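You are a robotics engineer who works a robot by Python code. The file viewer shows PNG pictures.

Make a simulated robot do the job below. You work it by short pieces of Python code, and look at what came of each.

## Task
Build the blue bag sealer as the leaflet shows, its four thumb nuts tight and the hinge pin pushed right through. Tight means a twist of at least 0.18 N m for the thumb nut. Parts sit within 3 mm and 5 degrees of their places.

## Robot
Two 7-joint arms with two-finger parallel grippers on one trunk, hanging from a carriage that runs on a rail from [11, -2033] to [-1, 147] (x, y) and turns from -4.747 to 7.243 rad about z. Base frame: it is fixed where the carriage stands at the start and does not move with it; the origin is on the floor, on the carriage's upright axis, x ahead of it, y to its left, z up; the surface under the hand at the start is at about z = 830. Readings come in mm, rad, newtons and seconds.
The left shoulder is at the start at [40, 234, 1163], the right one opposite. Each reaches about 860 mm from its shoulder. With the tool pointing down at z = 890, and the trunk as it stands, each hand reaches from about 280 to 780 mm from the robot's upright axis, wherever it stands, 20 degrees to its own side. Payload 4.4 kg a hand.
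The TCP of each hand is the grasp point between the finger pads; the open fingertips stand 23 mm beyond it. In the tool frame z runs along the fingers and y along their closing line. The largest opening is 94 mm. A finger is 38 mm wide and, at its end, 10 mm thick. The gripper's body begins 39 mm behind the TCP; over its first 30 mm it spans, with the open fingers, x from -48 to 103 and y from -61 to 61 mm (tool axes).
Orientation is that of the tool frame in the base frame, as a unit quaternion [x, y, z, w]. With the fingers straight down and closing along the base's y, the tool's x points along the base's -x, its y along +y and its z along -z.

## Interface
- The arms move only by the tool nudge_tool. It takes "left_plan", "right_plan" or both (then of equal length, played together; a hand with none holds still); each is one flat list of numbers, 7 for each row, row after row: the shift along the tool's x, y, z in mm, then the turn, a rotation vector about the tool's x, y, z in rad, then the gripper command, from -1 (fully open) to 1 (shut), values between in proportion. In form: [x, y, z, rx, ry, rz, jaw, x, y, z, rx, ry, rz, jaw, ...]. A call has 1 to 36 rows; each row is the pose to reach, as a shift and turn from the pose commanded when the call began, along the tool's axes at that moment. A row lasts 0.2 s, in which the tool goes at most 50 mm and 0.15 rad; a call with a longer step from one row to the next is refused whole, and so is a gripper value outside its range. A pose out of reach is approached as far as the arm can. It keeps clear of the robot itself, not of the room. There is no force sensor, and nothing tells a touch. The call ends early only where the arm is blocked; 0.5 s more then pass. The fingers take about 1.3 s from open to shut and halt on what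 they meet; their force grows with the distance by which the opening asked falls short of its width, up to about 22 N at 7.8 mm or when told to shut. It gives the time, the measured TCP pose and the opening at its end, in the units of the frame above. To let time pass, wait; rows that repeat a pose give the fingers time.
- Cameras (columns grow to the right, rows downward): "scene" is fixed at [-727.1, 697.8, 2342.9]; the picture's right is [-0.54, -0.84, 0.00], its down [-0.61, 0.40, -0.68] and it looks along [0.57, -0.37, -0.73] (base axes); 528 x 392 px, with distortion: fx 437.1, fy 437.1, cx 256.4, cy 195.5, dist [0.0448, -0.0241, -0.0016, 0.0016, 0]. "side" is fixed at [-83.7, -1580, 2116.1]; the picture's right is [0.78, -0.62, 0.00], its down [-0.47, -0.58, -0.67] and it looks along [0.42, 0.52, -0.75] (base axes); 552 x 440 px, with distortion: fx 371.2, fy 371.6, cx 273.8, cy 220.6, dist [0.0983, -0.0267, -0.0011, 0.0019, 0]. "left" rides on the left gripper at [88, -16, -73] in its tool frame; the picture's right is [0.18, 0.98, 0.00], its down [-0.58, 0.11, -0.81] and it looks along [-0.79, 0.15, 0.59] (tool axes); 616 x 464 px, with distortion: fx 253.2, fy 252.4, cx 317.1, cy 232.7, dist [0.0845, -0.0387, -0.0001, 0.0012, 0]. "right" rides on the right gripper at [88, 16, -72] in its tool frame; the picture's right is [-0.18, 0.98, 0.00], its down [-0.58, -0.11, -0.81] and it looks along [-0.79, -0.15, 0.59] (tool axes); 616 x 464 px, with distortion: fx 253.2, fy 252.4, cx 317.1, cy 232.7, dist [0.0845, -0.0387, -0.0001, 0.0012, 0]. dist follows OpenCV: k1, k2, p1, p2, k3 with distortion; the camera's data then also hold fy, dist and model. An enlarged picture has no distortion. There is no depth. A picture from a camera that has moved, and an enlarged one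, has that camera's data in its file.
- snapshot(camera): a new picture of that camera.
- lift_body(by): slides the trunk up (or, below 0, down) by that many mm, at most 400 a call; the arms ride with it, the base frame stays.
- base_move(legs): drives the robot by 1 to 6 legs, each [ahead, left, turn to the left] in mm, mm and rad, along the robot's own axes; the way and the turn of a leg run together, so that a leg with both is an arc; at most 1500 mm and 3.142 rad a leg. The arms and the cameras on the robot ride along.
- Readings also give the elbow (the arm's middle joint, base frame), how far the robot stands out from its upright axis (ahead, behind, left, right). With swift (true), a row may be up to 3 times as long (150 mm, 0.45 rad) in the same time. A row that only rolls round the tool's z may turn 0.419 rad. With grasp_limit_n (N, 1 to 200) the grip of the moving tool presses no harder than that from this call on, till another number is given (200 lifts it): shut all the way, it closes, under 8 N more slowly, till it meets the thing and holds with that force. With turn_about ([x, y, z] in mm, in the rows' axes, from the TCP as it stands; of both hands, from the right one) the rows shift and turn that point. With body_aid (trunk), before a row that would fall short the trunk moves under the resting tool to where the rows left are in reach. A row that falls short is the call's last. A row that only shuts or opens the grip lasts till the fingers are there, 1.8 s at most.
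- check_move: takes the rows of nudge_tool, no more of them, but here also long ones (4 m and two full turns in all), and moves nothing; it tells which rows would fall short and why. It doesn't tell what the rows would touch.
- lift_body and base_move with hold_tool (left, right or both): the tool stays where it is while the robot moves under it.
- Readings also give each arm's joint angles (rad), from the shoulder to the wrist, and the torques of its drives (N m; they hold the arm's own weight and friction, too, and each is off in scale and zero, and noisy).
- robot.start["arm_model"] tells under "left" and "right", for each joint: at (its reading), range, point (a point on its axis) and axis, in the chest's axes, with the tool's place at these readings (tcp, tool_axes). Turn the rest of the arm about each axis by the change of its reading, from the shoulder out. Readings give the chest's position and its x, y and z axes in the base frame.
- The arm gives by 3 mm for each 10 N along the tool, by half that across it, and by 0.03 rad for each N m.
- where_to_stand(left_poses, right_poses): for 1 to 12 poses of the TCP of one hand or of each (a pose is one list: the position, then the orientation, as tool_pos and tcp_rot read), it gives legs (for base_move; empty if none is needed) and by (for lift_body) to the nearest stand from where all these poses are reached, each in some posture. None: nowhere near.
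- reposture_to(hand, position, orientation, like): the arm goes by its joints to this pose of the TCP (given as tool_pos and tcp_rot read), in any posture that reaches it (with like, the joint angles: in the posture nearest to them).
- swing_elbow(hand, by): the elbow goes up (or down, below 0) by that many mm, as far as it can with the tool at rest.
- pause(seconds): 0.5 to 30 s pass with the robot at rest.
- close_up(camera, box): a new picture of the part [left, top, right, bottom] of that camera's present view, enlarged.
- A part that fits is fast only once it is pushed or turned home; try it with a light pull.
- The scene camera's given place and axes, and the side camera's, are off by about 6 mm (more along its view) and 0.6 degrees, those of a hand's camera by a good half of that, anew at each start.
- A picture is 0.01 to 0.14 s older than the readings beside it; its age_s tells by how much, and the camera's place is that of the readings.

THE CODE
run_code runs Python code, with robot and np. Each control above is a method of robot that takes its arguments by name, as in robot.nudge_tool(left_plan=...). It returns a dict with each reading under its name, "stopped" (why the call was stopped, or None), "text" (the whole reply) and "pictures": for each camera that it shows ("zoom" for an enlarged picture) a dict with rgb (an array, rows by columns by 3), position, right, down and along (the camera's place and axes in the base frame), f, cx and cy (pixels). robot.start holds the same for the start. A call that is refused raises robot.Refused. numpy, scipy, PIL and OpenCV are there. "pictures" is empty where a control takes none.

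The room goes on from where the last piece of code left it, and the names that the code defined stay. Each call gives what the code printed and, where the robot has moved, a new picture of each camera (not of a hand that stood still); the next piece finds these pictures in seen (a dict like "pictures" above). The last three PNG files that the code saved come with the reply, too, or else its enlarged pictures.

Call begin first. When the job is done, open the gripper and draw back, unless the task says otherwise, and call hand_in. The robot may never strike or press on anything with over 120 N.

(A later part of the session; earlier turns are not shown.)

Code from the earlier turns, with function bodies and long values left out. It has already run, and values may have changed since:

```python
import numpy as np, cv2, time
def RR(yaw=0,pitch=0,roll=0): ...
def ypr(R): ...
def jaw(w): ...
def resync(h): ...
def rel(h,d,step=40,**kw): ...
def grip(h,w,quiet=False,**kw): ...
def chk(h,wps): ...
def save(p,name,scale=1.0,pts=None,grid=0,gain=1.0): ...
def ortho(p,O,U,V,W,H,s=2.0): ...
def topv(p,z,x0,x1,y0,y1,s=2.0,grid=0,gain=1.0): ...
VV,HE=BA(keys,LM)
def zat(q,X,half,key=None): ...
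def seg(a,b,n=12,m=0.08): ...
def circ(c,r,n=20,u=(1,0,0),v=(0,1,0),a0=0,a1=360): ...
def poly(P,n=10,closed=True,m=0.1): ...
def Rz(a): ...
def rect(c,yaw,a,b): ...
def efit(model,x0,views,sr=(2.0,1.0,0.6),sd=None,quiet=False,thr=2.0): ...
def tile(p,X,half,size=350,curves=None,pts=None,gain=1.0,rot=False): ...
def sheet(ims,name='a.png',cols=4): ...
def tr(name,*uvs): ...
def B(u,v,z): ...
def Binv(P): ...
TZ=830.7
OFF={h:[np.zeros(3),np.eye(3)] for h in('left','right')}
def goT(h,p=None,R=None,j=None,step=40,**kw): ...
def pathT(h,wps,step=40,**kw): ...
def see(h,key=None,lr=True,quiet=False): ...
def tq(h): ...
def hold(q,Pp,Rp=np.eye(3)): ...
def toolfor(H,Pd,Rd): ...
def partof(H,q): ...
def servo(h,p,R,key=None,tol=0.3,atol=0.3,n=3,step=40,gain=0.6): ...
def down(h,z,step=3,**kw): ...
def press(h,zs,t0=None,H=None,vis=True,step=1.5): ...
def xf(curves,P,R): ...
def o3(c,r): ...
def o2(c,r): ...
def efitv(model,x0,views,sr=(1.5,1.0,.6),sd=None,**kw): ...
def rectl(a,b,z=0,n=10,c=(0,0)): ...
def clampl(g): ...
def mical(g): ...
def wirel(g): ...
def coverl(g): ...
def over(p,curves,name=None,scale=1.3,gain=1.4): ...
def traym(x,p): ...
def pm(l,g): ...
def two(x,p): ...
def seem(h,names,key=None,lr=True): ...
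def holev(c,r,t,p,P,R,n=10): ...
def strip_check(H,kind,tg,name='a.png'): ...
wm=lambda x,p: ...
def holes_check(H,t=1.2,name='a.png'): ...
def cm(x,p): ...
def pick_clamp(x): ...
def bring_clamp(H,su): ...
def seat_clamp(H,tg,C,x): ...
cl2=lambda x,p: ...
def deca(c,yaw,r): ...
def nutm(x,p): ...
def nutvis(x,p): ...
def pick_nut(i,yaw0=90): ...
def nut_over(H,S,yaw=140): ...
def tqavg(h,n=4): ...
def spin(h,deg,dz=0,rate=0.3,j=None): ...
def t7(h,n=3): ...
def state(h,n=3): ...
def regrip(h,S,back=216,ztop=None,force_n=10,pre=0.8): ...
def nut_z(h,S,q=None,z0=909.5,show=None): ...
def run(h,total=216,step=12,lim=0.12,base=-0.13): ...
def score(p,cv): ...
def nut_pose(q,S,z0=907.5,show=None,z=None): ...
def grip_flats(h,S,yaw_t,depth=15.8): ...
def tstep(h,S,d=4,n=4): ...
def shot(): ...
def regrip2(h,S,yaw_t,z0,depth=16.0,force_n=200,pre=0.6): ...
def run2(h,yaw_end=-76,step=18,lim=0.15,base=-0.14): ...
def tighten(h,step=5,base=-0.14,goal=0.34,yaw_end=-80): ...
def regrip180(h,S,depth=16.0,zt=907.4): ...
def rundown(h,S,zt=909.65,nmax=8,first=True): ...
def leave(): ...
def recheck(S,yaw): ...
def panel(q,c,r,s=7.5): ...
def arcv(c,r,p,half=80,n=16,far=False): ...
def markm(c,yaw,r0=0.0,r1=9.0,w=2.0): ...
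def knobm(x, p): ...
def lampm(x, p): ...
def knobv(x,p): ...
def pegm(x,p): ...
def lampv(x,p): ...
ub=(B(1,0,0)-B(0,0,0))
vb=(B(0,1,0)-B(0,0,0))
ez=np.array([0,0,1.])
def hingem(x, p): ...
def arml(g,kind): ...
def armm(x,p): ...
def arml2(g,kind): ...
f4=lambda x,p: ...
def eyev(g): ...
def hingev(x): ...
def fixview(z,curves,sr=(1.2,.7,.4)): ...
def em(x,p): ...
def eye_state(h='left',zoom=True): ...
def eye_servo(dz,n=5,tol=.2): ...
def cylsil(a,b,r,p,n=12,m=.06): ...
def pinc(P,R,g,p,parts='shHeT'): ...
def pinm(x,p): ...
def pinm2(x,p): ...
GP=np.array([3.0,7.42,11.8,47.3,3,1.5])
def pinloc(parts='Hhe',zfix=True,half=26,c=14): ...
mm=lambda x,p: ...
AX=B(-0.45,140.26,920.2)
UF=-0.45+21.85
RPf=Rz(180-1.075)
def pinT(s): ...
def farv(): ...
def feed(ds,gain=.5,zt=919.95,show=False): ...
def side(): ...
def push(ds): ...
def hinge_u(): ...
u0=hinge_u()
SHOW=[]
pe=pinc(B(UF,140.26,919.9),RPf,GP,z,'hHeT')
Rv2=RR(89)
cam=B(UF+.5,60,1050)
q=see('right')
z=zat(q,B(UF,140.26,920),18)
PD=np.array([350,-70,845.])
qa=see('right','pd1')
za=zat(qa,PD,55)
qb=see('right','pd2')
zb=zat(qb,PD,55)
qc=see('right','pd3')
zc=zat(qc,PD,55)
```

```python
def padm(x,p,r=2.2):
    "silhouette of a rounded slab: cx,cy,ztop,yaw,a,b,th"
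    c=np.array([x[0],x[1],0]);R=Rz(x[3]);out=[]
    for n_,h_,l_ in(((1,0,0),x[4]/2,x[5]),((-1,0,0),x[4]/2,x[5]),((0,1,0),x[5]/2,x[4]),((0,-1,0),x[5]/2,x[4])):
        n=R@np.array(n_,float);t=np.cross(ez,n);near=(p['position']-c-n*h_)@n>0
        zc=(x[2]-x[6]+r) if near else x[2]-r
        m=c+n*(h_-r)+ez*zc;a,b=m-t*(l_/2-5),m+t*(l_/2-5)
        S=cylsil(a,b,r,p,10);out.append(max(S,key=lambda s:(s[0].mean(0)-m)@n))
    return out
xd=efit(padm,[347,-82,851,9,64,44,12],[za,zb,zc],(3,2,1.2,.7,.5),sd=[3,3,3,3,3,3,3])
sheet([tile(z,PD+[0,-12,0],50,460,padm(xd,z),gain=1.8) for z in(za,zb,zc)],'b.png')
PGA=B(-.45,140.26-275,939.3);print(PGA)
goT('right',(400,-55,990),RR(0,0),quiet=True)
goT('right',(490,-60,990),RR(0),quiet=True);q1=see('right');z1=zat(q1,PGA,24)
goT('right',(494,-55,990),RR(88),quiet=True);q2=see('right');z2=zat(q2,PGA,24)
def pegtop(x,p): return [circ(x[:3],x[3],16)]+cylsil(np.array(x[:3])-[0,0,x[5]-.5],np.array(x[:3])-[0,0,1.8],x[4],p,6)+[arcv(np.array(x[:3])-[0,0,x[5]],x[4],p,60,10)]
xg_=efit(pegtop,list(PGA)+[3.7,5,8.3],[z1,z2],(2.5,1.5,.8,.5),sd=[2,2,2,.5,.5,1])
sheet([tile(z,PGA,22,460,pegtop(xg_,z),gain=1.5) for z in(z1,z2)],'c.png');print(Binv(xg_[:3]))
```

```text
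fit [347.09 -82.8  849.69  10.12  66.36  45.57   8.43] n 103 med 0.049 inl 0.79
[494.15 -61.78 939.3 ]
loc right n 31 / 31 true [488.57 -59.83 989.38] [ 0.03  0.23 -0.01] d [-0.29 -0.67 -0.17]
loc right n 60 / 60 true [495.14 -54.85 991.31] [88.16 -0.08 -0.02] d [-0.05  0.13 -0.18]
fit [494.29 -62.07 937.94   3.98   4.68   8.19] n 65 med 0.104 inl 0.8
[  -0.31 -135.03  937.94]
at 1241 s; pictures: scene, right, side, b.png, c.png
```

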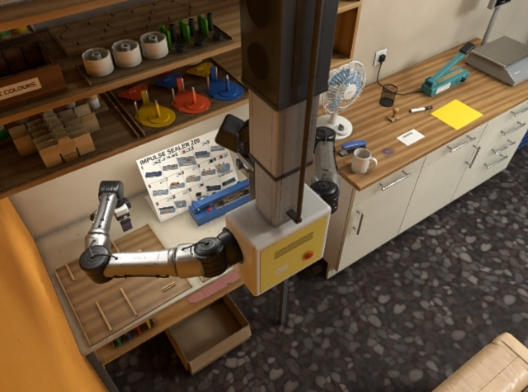

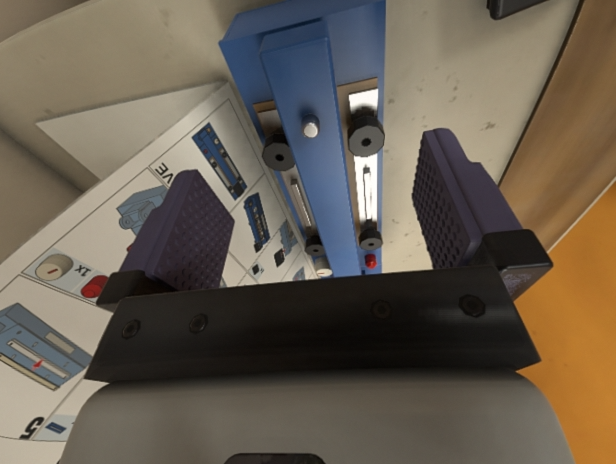

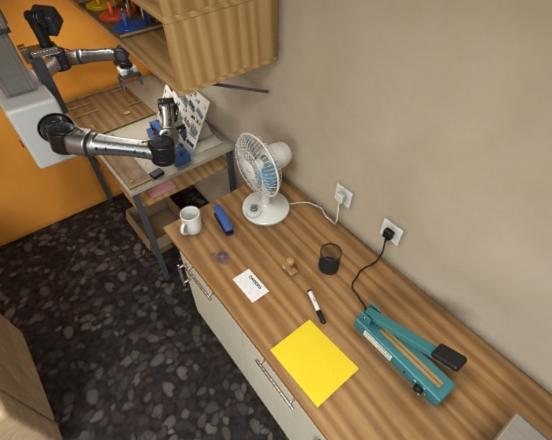

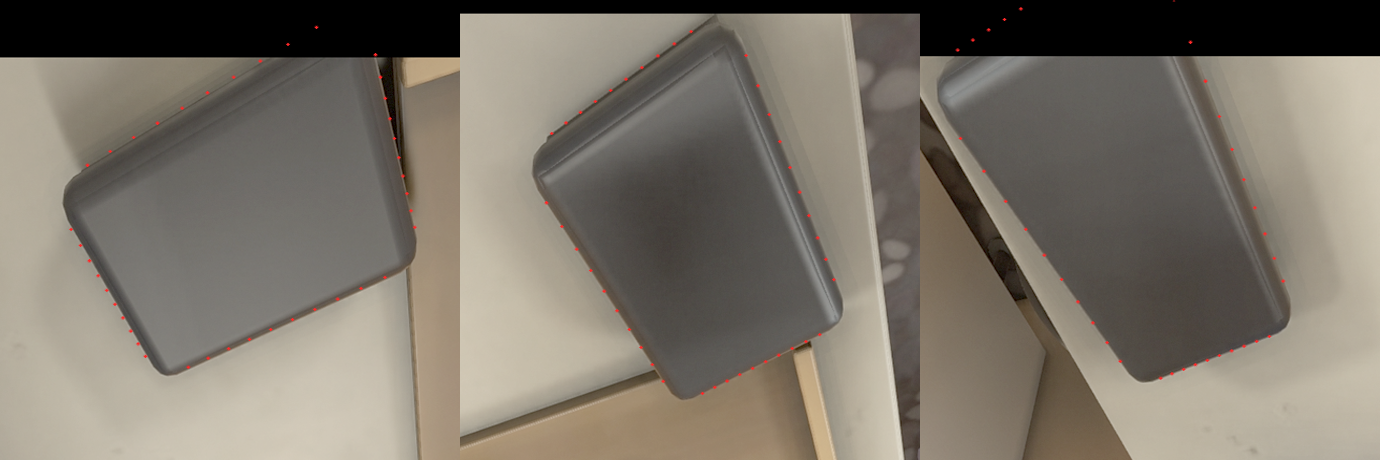

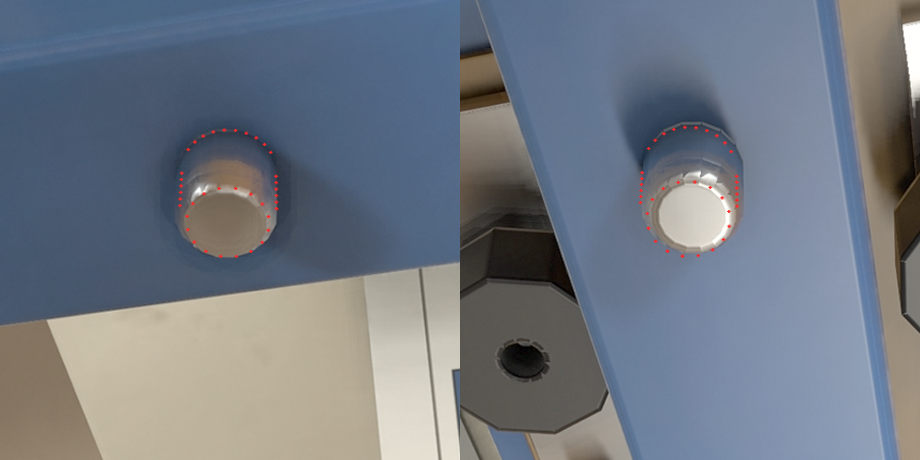

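```python
PGA,e_=tr('c.png',(226,221),(695,215));print(PGA,e_)
Rg=RR(xd[3]);Pg=np.array([xd[0],xd[1],858.3])
chk('right',[(Pg+[0,0,60],Rg),(Pg,Rg)])
pathT('right',[((400,-70,990),RR(40),jaw(64)),(Pg+[0,0,80],Rg),(Pg+[0,0,32],Rg,None,15)])
q=see('right','pd4');z=zat(q,xd[:3],48)
x1=efit(padm,xd,[z],(2,1.2,.7,.5),sd=[2,2,.03,2,.03,.03,.03])
sheet([tile(z,xd[:3],46,600,padm(x1,z),gain=1.8)])
```

```text
[493.7  -62.26 938.08] [0.25, 0.25]
every row is in reach
right p [346.8 -82.  889.3] ypr [10.21 -0.21 -0.25] err [-0.93  0.57 -0.52] rot [-0.14 -0.15  0.23] w 63.8 q [ 1.14  0.99 -1.58  2.33  1.15 -1.47  1.18] elb [ 250. -393. 1094.]
loc right n 11 / 12 true [346.61 -82.84 888.39] [10.18 -0.15 -0.23] d [-0.15 -0.79 -0.39]
fit [347.67 -82.43 849.69  10.13  66.36  45.57   8.43] n 40 med 0.027 inl 1.0
at 1245 s; pictures: scene, right, side, a.png
```

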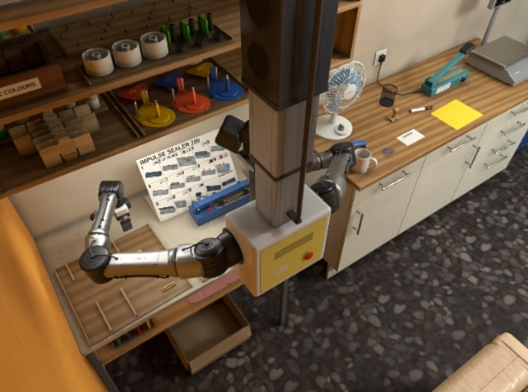

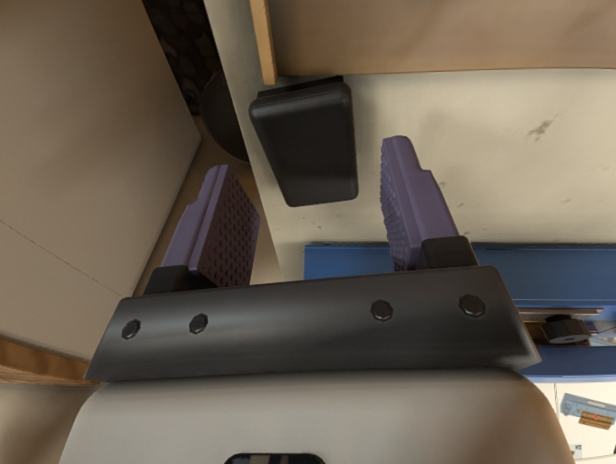

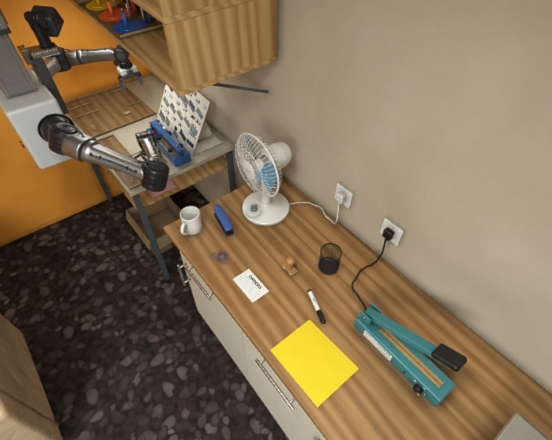

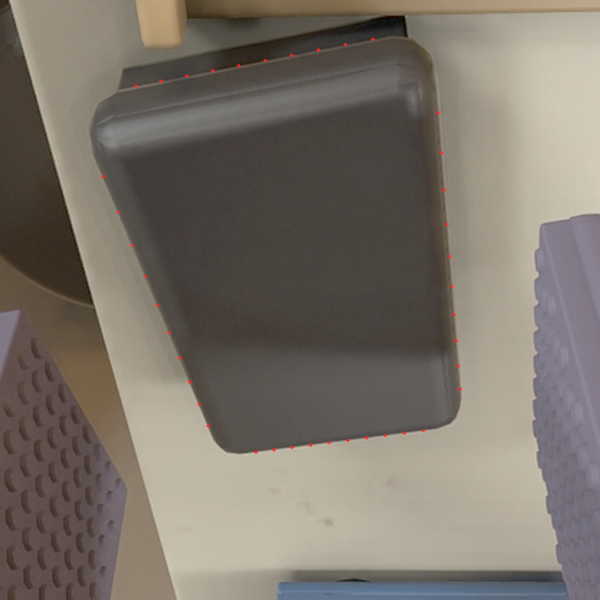

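```python
Pg=np.array([347.4,-82.6,858.5])
goT('right',Pg+[0,0,8],Rg,step=8,quiet=True)
q=see('right',lr=False);z=zat(q,xd[:3],48);x=efit(padm,x1,[z],(2,1.2,.7,.5),sd=[2,2,.03,2,.03,.03,.03])
e=q['true'][0]-np.array([x[0],x[1],858.5]);print(e)
rel('right',-e*[.7,.7,.95],step=3,quiet=True)
grip('right',None,grasp_limit_n=200)
qg=see('right','pdg',lr=False);zg=zat(qg,xd[:3],48)
rel('right',(0,0,10),step=3,quiet=True);rel('right',(0,0,50),step=15,quiet=True)
zh=zat(qg,xd[:3],48)
def padv(x,p):
    c=padm(np.r_[x,66.36,45.57,8.43],p);return c[:2]+[(s[0][k],s[1][k]) for s in c[2:] for k in [np.argsort(s[0][:,0])[[0,1]]]]
xg=efit(padv,x[:4],[zg],(2,1.2,.7,.5),sd=[2,2,.03,2]);xh=efit(padv,xg,[zh],(2,1.2,.7,.5),sd=[2,2,.03,2])
sheet([tile(zg,xd[:3],46,550,padv(xg,zg),gain=1.8),tile(zh,xd[:3],46,550,padv(xh,zh),gain=1.8)])
Hd=hold(qg,np.array([xh[0],xh[1],TZ]),Rz(xh[3]));print(Hd)
```

```text
loc right n 6 / 6 true [346.97 -82.38 866.56] [9.66 0.01 0.11] d [ 0.02 -0.1  -0.06]
fit [347.61 -81.82 849.69  10.02  66.36  45.57   8.43] n 40 med 0.019 inl 1.0
[-0.64 -0.56  8.06]
right p [346.6 -82.5 859.9] ypr [ 9.64 -0.01  0.11] err [-2.37 -0.57 -0.38] rot [-0.02 -0.08 -0.28] w 44.9 q [ 1.09  0.98 -1.6   2.28  1.09 -1.43  1.17] elb [ 245. -386. 1082.]
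loc right n 7 / 7 true [347.68 -82.95 859.09] [9.61 0.1  0.09] d [ 0.47 -0.28 -0.72]
fit [347.4  -82.41 849.69   9.7 ] n 24 med 0.086 inl 0.71
fit [347.4  -82.35 849.69   9.7 ] n 24 med 0.041 inl 0.96
(array([ 0.13,  0.59, 28.39]), array([[-1.,  0.,  0.],
       [ 0.,  1.,  0.],
       [-0.,  0., -1.]]))
at 1251 s; pictures: scene, right, side, a.png
```

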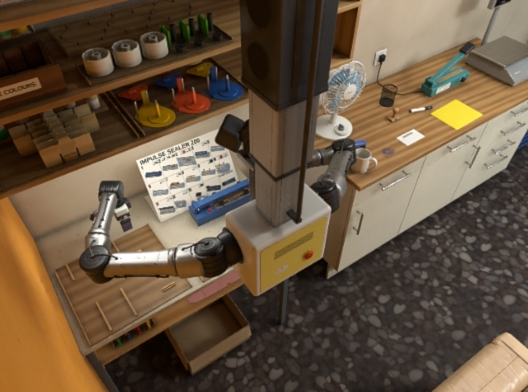

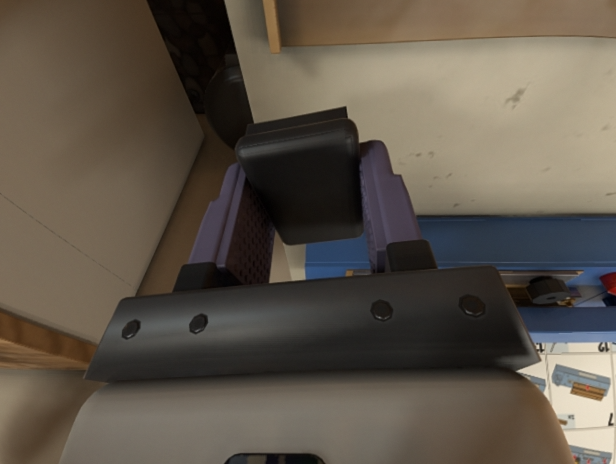

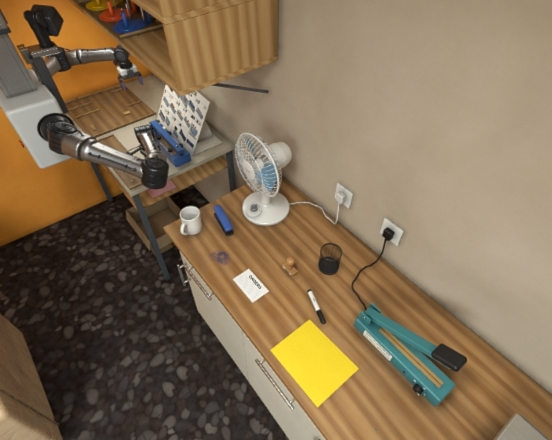

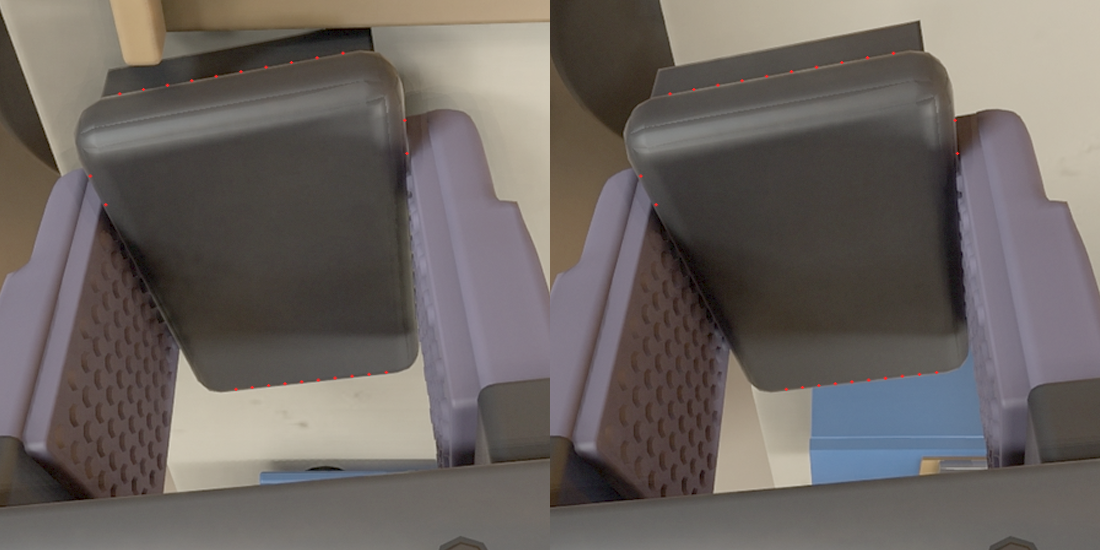

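```python
Rs=RR(89,-55);ps=np.array([390,110,1030.]);Rl=RR(-90,-45);pl=np.array([405,370,970.])
chk('right',[((380,0,1010),RR(60)),(ps,RR(89,-20)),(ps,Rs)]);chk('left',[(pl,Rl)])
pathT('right',[((350,-80,1000),None),((380,0,1020),RR(70)),(ps,RR(89,-20)),(ps,Rs)],step=30)
goT('left',pl,Rl,step=30)
q=see('right');ql=see('left');P,R=partof(Hd,q)
z=zat(ql,P,45)
und=xf(poly(rect((0,0,0),0,62,42),10)+[circ((0,0,0),5.5,20)],P,R)
sheet([tile(z,P,42,700,und,gain=2.2)])
```

```text
every row is in reach
every row is in reach
right p [ 389.7  109.7 1029.2] ypr [ 88.77 -55.27  -0.27] err [-1.42 -0.57 -2.23] rot [ 0.13 -0.25 -0.25] w 44.9 q [ 1.05  0.76 -1.19  2.25  1.46 -0.85 -0.21] elb [ 298. -334. 1060.]
left p [406.  371.4 970.6] ypr [-89.52 -44.82  -0.11] err [0.9  1.46 0.24] rot [0.11 0.04 0.22] w 94.1 q [ 0.92  1.21 -1.14  2.12  1.87 -0.96 -0.9 ] elb [ 172.  714. 1110.]
loc right n 15 / 15 true [ 390.11  110.75 1031.41] [ 89.01 -55.19  -0.45] d [0.14 0.42 1.85]
loc left n 83 / 86 true [405.68 370.65 970.49] [-89.72 -44.94   0.18] d [-0.13  0.45  0.11]
at 1258 s; pictures: scene, right, left, side, a.png
```

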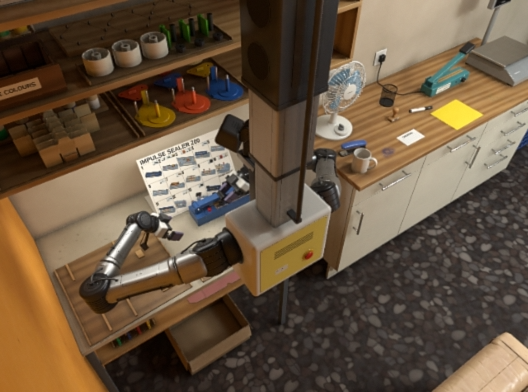

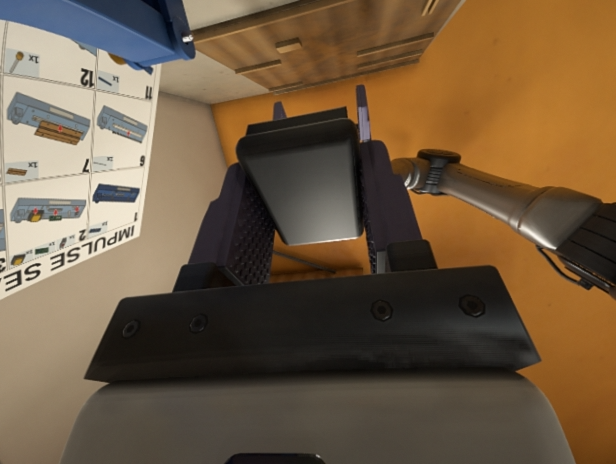

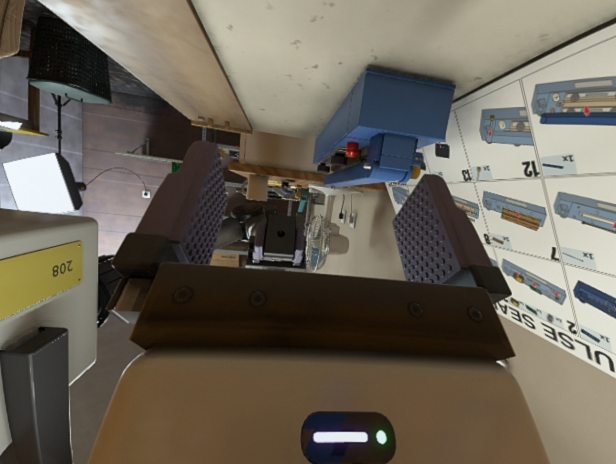

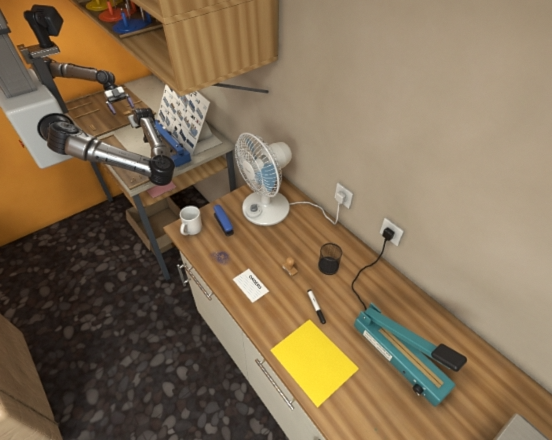

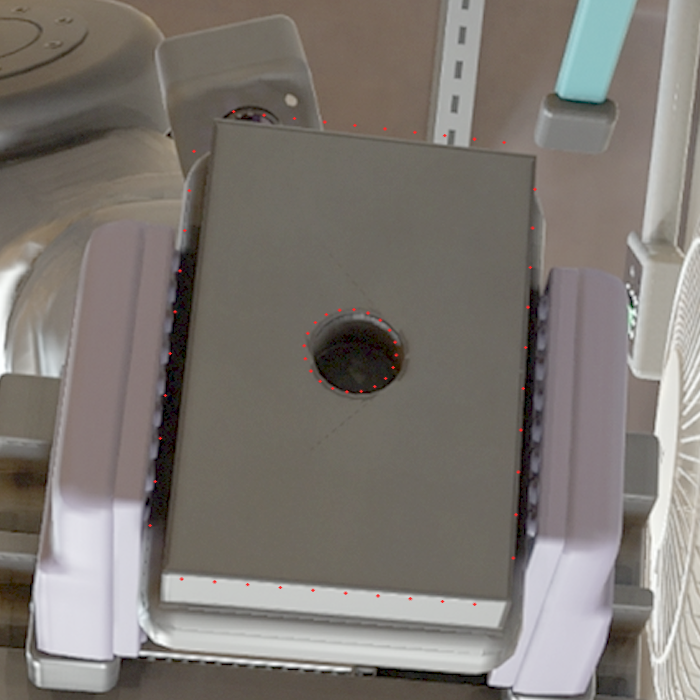

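```python
goT('left',(420,470,1000),RR(-90,-20),step=30,quiet=True)
PEG=np.array([493.95,-62.15,930.0])
Pt,Rt=toolfor(Hd,PEG,Rz(90-1.05));print(Pt,ypr(Rt))
pathT('right',[((390,100,1030),RR(89,0)),((440,0,1020),Rt),(Pt+[0,0,55],Rt),(Pt+[0,0,42],Rt,None,10)],step=30)
q=servo('right',Pt+[0,0,40],Rt,n=3,step=6)
z=zat(q,PEG+[0,0,25],50)
P,R=partof(Hd,q);print('pad bottom',P)
xx=efit(lambda x,p:padm(np.r_[x,66.36,45.57,8.43],p)[:2],[P[0],P[1],P[2]+19,88.95],[z],(1.5,1,.6),sd=[.02,2,.03,.02])
sheet([tile(z,PEG+[0,0,25],48,700,padm(np.r_[P[0],P[1],P[2]+19,88.95,66.36,45.57,8.43],z)+[circ(PEG,5,16)],pts=PEG+[0,0,8],gain=1.7)])
```

```text
[494.59 -61.98 958.39] [88.86  0.1   0.09]
right p [ 493.8  -63.  1000.4] ypr [89.19 -0.24  0.24] err [-1.8  -0.54 -0.01] rot [ 0.39 -0.2   0.16] w 44.9 q [ 1.44  0.8  -1.48  1.91  1.49 -1.59 -0.45] elb [ 319. -341. 1156.]
 servo right n 27 err [ 0.1  -0.87 -0.06] [0.29 0.19 0.2 ]
 servo right n 27 err [ 0.04 -0.64 -0.37] [-0.11  0.44  0.16]
 servo right n 28 err [ 0.23 -0.5   0.02] [-0.02 -0.19  0.19]
pad bottom [494.28 -62.66 970.02]
fit [494.28 -62.6  989.02  88.95] n 20 med 0.16 inl 0.8
at 1265 s; pictures: scene, right, left, side, a.png
```

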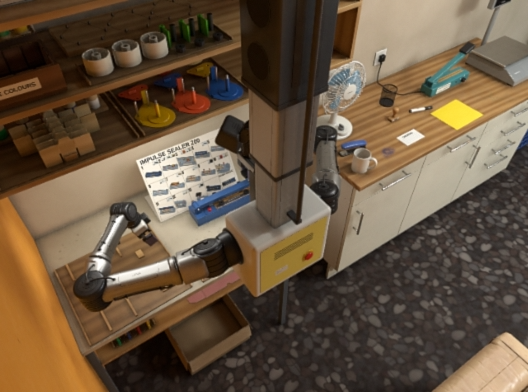

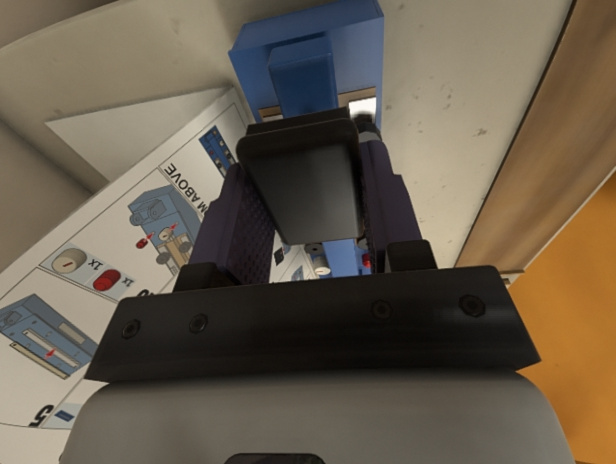

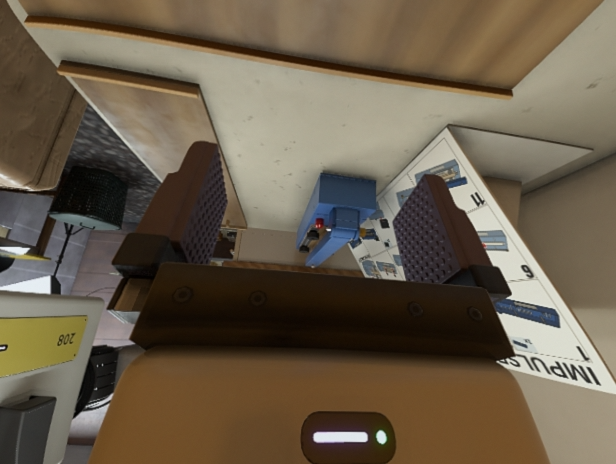

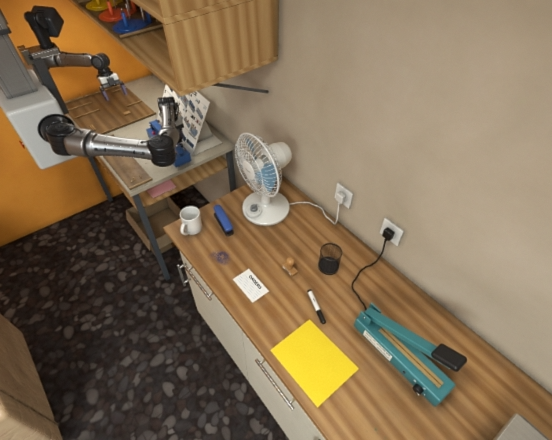

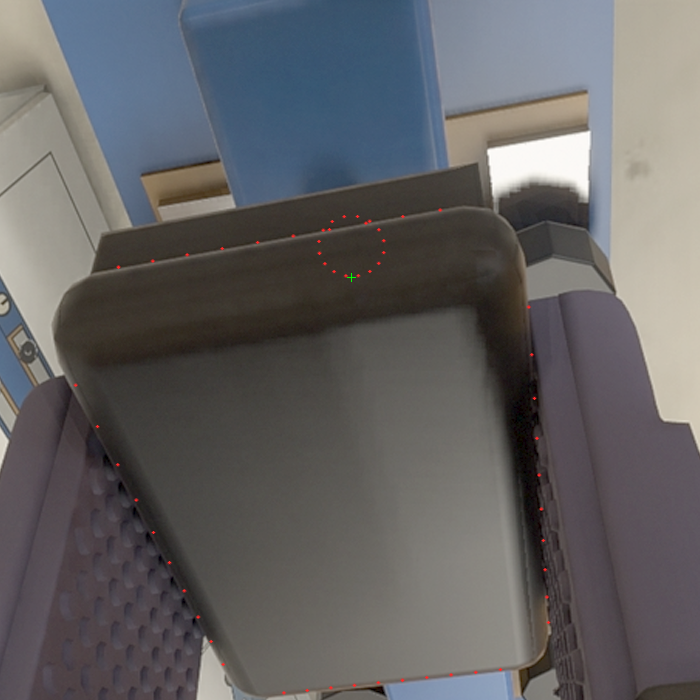

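```python
goT('right',Pt+[0,0,16],Rt,step=6,quiet=True)
q=servo('right',Pt+[0,0,10.5],Rt,n=4,step=3,tol=.35)
t0=tq('right')
for zt in [967,965.5,964,962.5,961,959.5,958,956.5]:
    press('right',[zt],t0)
    q=see('right',lr=False,quiet=True)
    if q['true'][0][2]-zt>2.6: print('held up');break
P,R=partof(Hd,q);print('pad bottom',P)
z=zat(q,PEG+[0,0,12],50)
sheet([tile(z,PEG+[0,0,12],48,550,padm(np.r_[P[0],P[1],P[2]+19,88.95,66.36,45.57,8.43],z),gain=1.7)])
```

```text
servo right n 22 err [-0.03  0.86  0.36] [-0.09 -0.1   0.2 ]
 servo right n 23 err [-0.56  0.09  0.2 ] [-0.04 -0.13  0.21]
 servo right n 23 err [-0.62  0.03  0.15] [-0.04 -0.13  0.22]
 servo right n 21 err [ 0.1   0.15 -0.25] [-0.06  0.17 -0.1 ]
 aim 967.0 read [494.  -61.9 966.5] true [494.54 -61.79 967.25] [88.77  0.17  0.27] n20 F [ 1.73 -0.12 -2.24] w 44.9
 aim 965.5 read [495.1 -62.4 966.8] true [494.61 -61.77 965.8 ] [88.77  0.21  0.31] n20 F [ 1.78 -0.08 -0.49] w 44.9
 aim 964.0 read [493.9 -62.2 965. ] true [494.42 -61.8  964.45] [88.75  0.2   0.26] n20 F [ 0.92  0.54 -1.52] w 44.9
 aim 962.5 read [492.9 -62.4 964.4] true [494.38 -61.91 962.83] [88.76  0.18  0.23] n20 F [ 0.82  0.13 -0.81] w 44.9
 aim 961.0 read [493.8 -61.4 962. ] true [494.53 -61.93 961.12] [88.76  0.18  0.27] n20 F [ 0.93  0.38 -0.62] w 44.9
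 aim 959.5 read [493.1 -62.8 960.3] true [494.49 -61.88 959.73] [88.76  0.18  0.26] n20 F [ 1.25  0.23 -1.69] w 44.9
 aim 958.0 read [494.9 -61.7 958.6] true [494.72 -61.85 958.42] [88.77  0.19  0.26] n20 F [-0.01  0.19  0.6 ] w 44.9
 aim 956.5 read [494.6 -61.8 958.5] true [494.44 -61.92 958.42] [88.78  0.1   0.3 ] n20 F [ 1.22  0.48 -5.2 ] w 44.9
pad bottom [493.71 -62.08 930.03]
at 1272 s; pictures: scene, right, side, a.png
```

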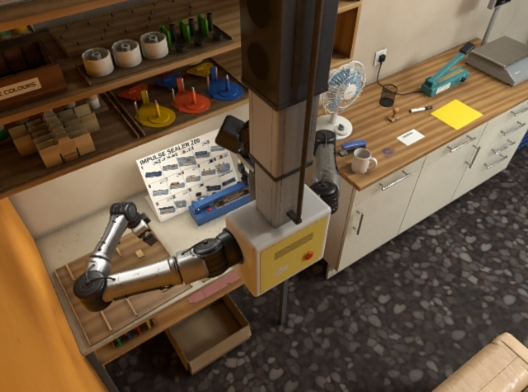

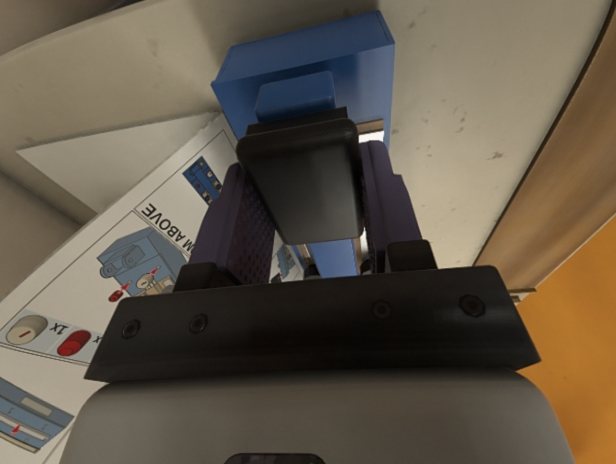

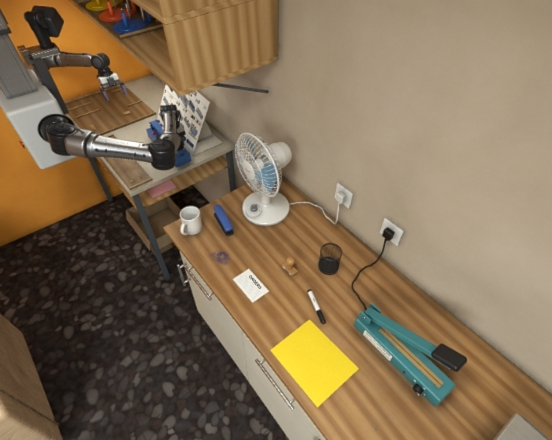

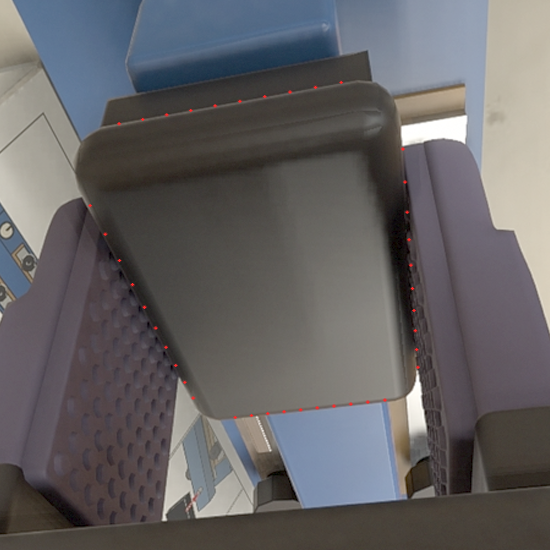

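```python
press('right',[955,953.5],t0)
press('right',[956,957.8],t0,vis=False)
grip('right',62,quiet=True)
rel('right',(0,0,16),step=4,quiet=True);down('right',1005,step=12,quiet=True)
grip('right',94,quiet=True)
PC=PEG+[0,0,19]
q1=see('right');z1=zat(q1,PC,50)
goT('right',(490,-60,1010),RR(0),quiet=True);q2=see('right');z2=zat(q2,PC,50)
xf_=efit(lambda x,p:padm(np.r_[x,66.36,45.57,8.43],p),[PC[0],PC[1],PC[2],88.95],[z1,z2],(2,1.2,.7,.5),sd=[2,2,2,3])
print('pad',Binv(xf_[:3]),'yaw vs base',xf_[3]-88.925)
sheet([tile(z,PC,48,520,padm(np.r_[xf_,66.36,45.57,8.43],z),gain=1.7) for z in(z1,z2)])
```

```text
aim 955.0 read [494.8 -61.8 958.5] true [494.59 -61.91 958.41] [88.8   0.1   0.31] n20 F [ 2.9   0.1  -8.58] w 44.9
 aim 953.5 read [495.  -61.8 958.5] true [494.81 -61.92 958.37] [88.84  0.09  0.31] n20 F [  3.22   1.28 -11.6 ] w 44.9
 aim 956.0 read [495.2 -61.8 958.5]  F [ 1.2  -1.07 -5.34] w 44.9
 aim 957.8 read [494.9 -62.  958.6]  F [-1.15 -1.78 -1.17] w 44.9
loc right n 66 / 66 true [ 494.19  -62.12 1005.42] [88.82  0.1   0.16] d [ 0.27 -0.   -0.29]
loc right n 30 / 34 true [ 490.8   -60.81 1009.45] [-0.06  0.15 -0.02] d [ 0.32 -0.53  0.03]
fit [494.69 -62.18 948.73  88.78] n 66 med 0.047 inl 0.74
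pad [   0.09 -135.13  948.73] yaw vs base -0.14737531291254413
at 1281 s; pictures: scene, right, side, a.png
```

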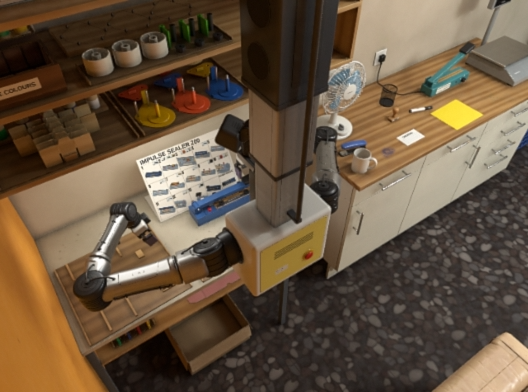

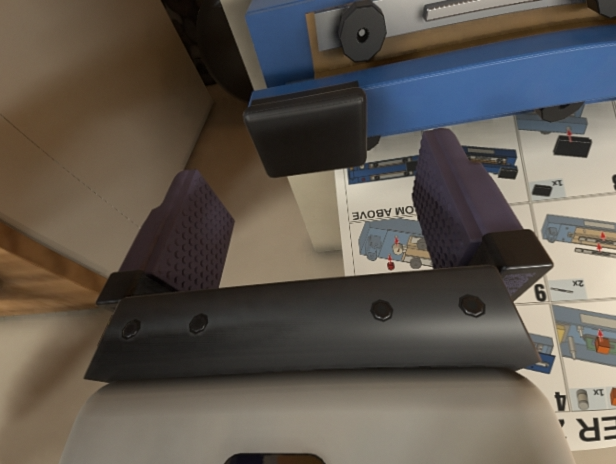

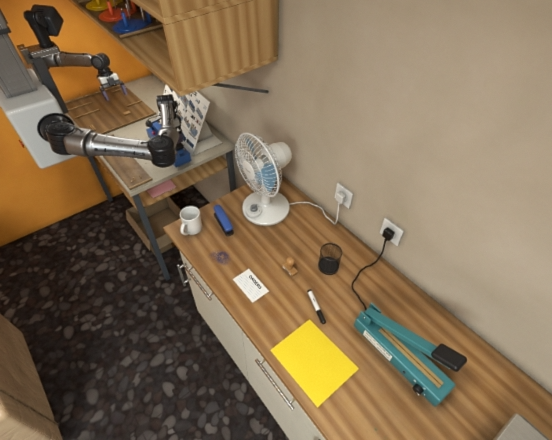

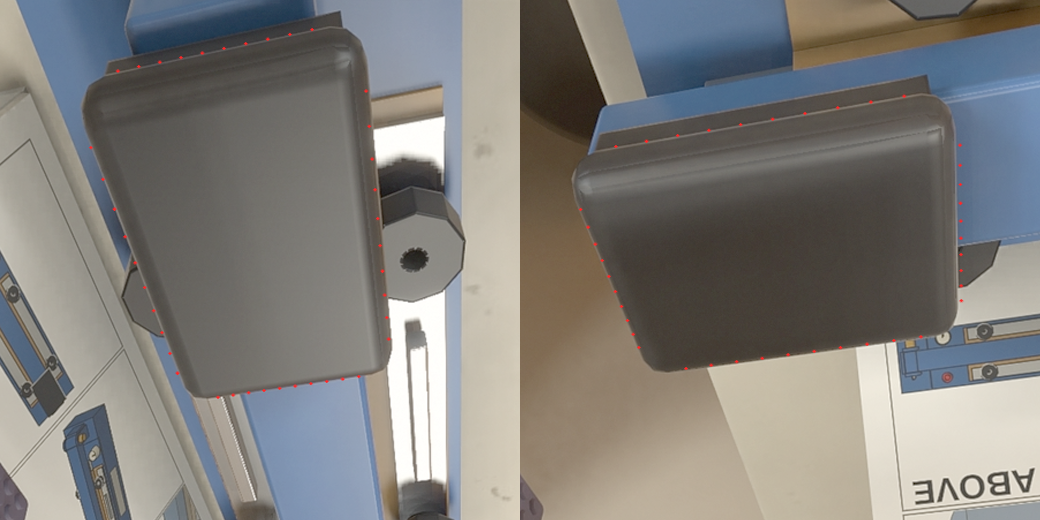

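```python
goT('right',(520,70,1075),RR(0,0),quiet=True);qt=see('right','fin1')
a=topv(qt,915,425,575,-125,265,3.2,gain=1.5)
Rv2=RR(89);cam=B(UF+.5,60,1050);goT('right',(500,150,1020),RR(45),quiet=True);goT('right',cam-Rv2@HE['right'][0],Rv2,quiet=True)
q=see('right');zp=zat(q,B(4,140.26,920),40);zk=zat(q,[530.6,162.9,904.5],20)
xkn=efit(lambda x,p:markm((x[0],x[1],904.7),x[2],0,9.1),[530.6,162.9,-2],[zk],(1.5,1,.5),sd=[1,1,10])
b=[tile(zp,B(4,140.26,920),38,480,gain=1.5),tile(zk,[530.6,162.9,904.5],20,480,gain=1.3)]
goT('right',(420,100,1010),RR(30,-10),quiet=True);goT('right',(365,50,930),RR(0,-32),step=25,quiet=True);qs=see('right','fin2')
s1=ortho(qs,B(-31,175,965),-vb,-ez,360,140,3.5)
goT('right',(365,-60,930),RR(0,-32),step=25,quiet=True);qs2=see('right')
s2=ortho(qs2,B(-31,175,965),-vb,-ez,360,140,3.5)
save(a,'a.png');sheet(b,'b.png');save(np.vstack([s1,s2]),'c.png',gain=1.6)
```

```text
loc right n 87 / 88 true [ 519.81   72.06 1074.98] [ 0.06  0.3  -0.1 ] d [ 0.14  1.06 -0.09]
loc right n 60 / 60 true [540.36 214.44 980.89] [88.8   0.27 -0.19] d [-0.4   0.72  0.05]
fit [530.33 162.88  -2.23] n 32 med 0.032 inl 1.0
loc right n 31 / 31 true [365.    49.49 931.28] [  0.12 -32.35   0.25] d [ 0.51 -0.31  0.07]
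time_s: 1291.7
left_tool_pos: [419.5, 469.2, 1000.6]
left_tcp_rot: [0.696, 0.696, -0.123, 0.124]
left_width: 94.1
left_joint angles: [1.129, 1.292, -1.178, 2.075, 1.709, -1.358, -0.838]
left_joint torques: [9.91, 4.26, 8.66, -0.77, 0.1, 0.12, 0.02]
left_elbow: [162.6, 728.1, 1145.7]
right_tool_pos: [367.2, -26.5, 928.3]
right_tcp_rot: [0.001, 0.962, 0.001, 0.274]
right_width: 94.1
right_joint angles: [1.196, 0.841, -1.682, 2.51, 0.557, -1.611, 1.686]
right_joint torques: [13.93, 1.67, 5.92, 3.43, -0.41, -0.14, -0.15]
right_elbow: [288.2, -352.7, 1085.6]
right hand out of reach, approached as f
right p [367.2 -26.5 928.3] ypr [ -0.17 -31.8    0.17] err [ 1.35 32.93 -0.52] rot [ 0.17 -0.1   0.09] w 94.1 q [ 1.2   0.84 -1.68  2.51  0.56 -1.61  1.69] elb [ 288. -353. 1086.]
Traceback (most recent call last):
  File "code187", line 9, in <module>
    goT('right',(365,-60,930),RR(0,-32),step=25,quiet=True);qs2=see('right')
    ~~~^^^^^^^^^^^^^^^^^^^^^^^^^^^^^^^^^^^^^^^^^^^^^^^^^^^^
RuntimeError: off
at 1292 s; pictures: scene, right, side, 2997_zoom.png, 3000_zoom.png, 3001_zoom.png
```

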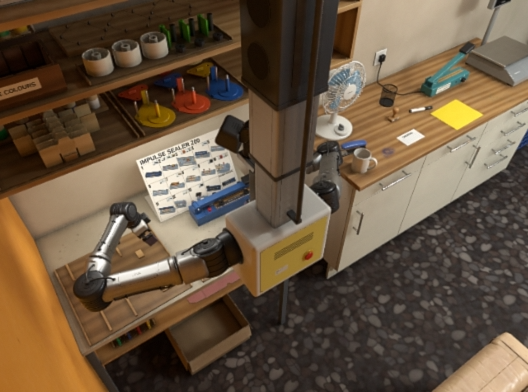

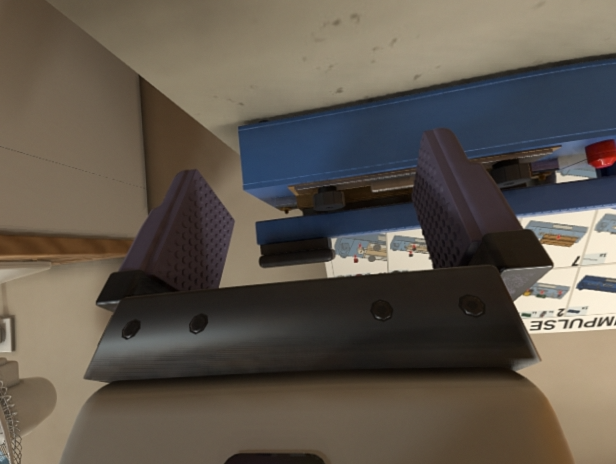

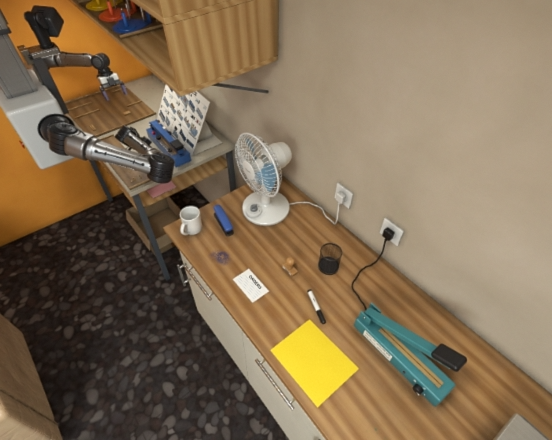

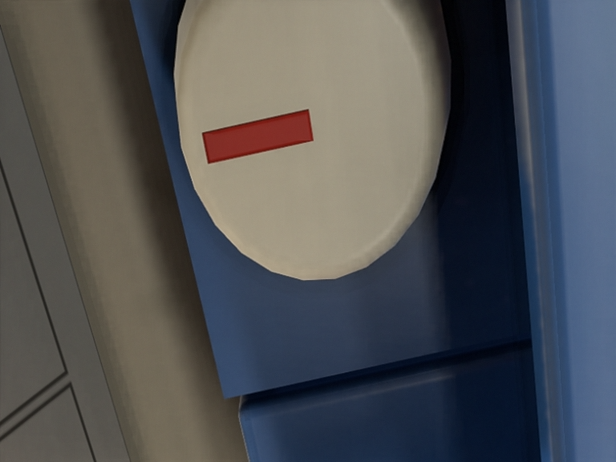

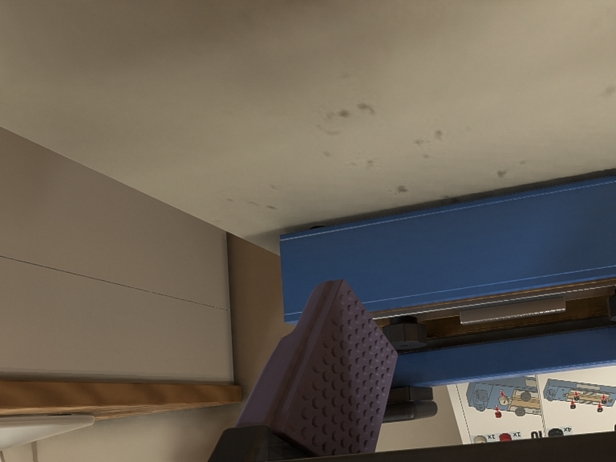

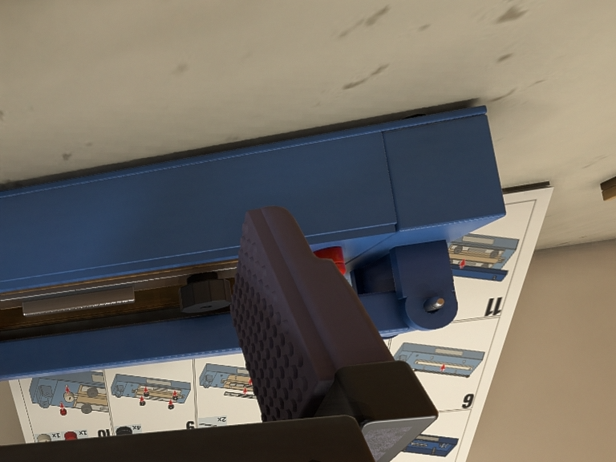

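```python
resync('right');OFF['right']=[np.zeros(3),np.eye(3)]
qs2=see('right')
s2=ortho(qs2,B(-31,175,965),-vb,-ez,360,140,3.5)
save(a,'a.png');sheet(b,'b.png');save(np.vstack([s1,s2]),'c.png',gain=1.7)
```

```text
loc right n 8 / 8 true [367.01 -26.86 928.23] [ -0.12 -31.79   0.1 ] d [ 0.24 -0.04  0.14]
at 1292 s; pictures: a.png, b.png, c.png
```

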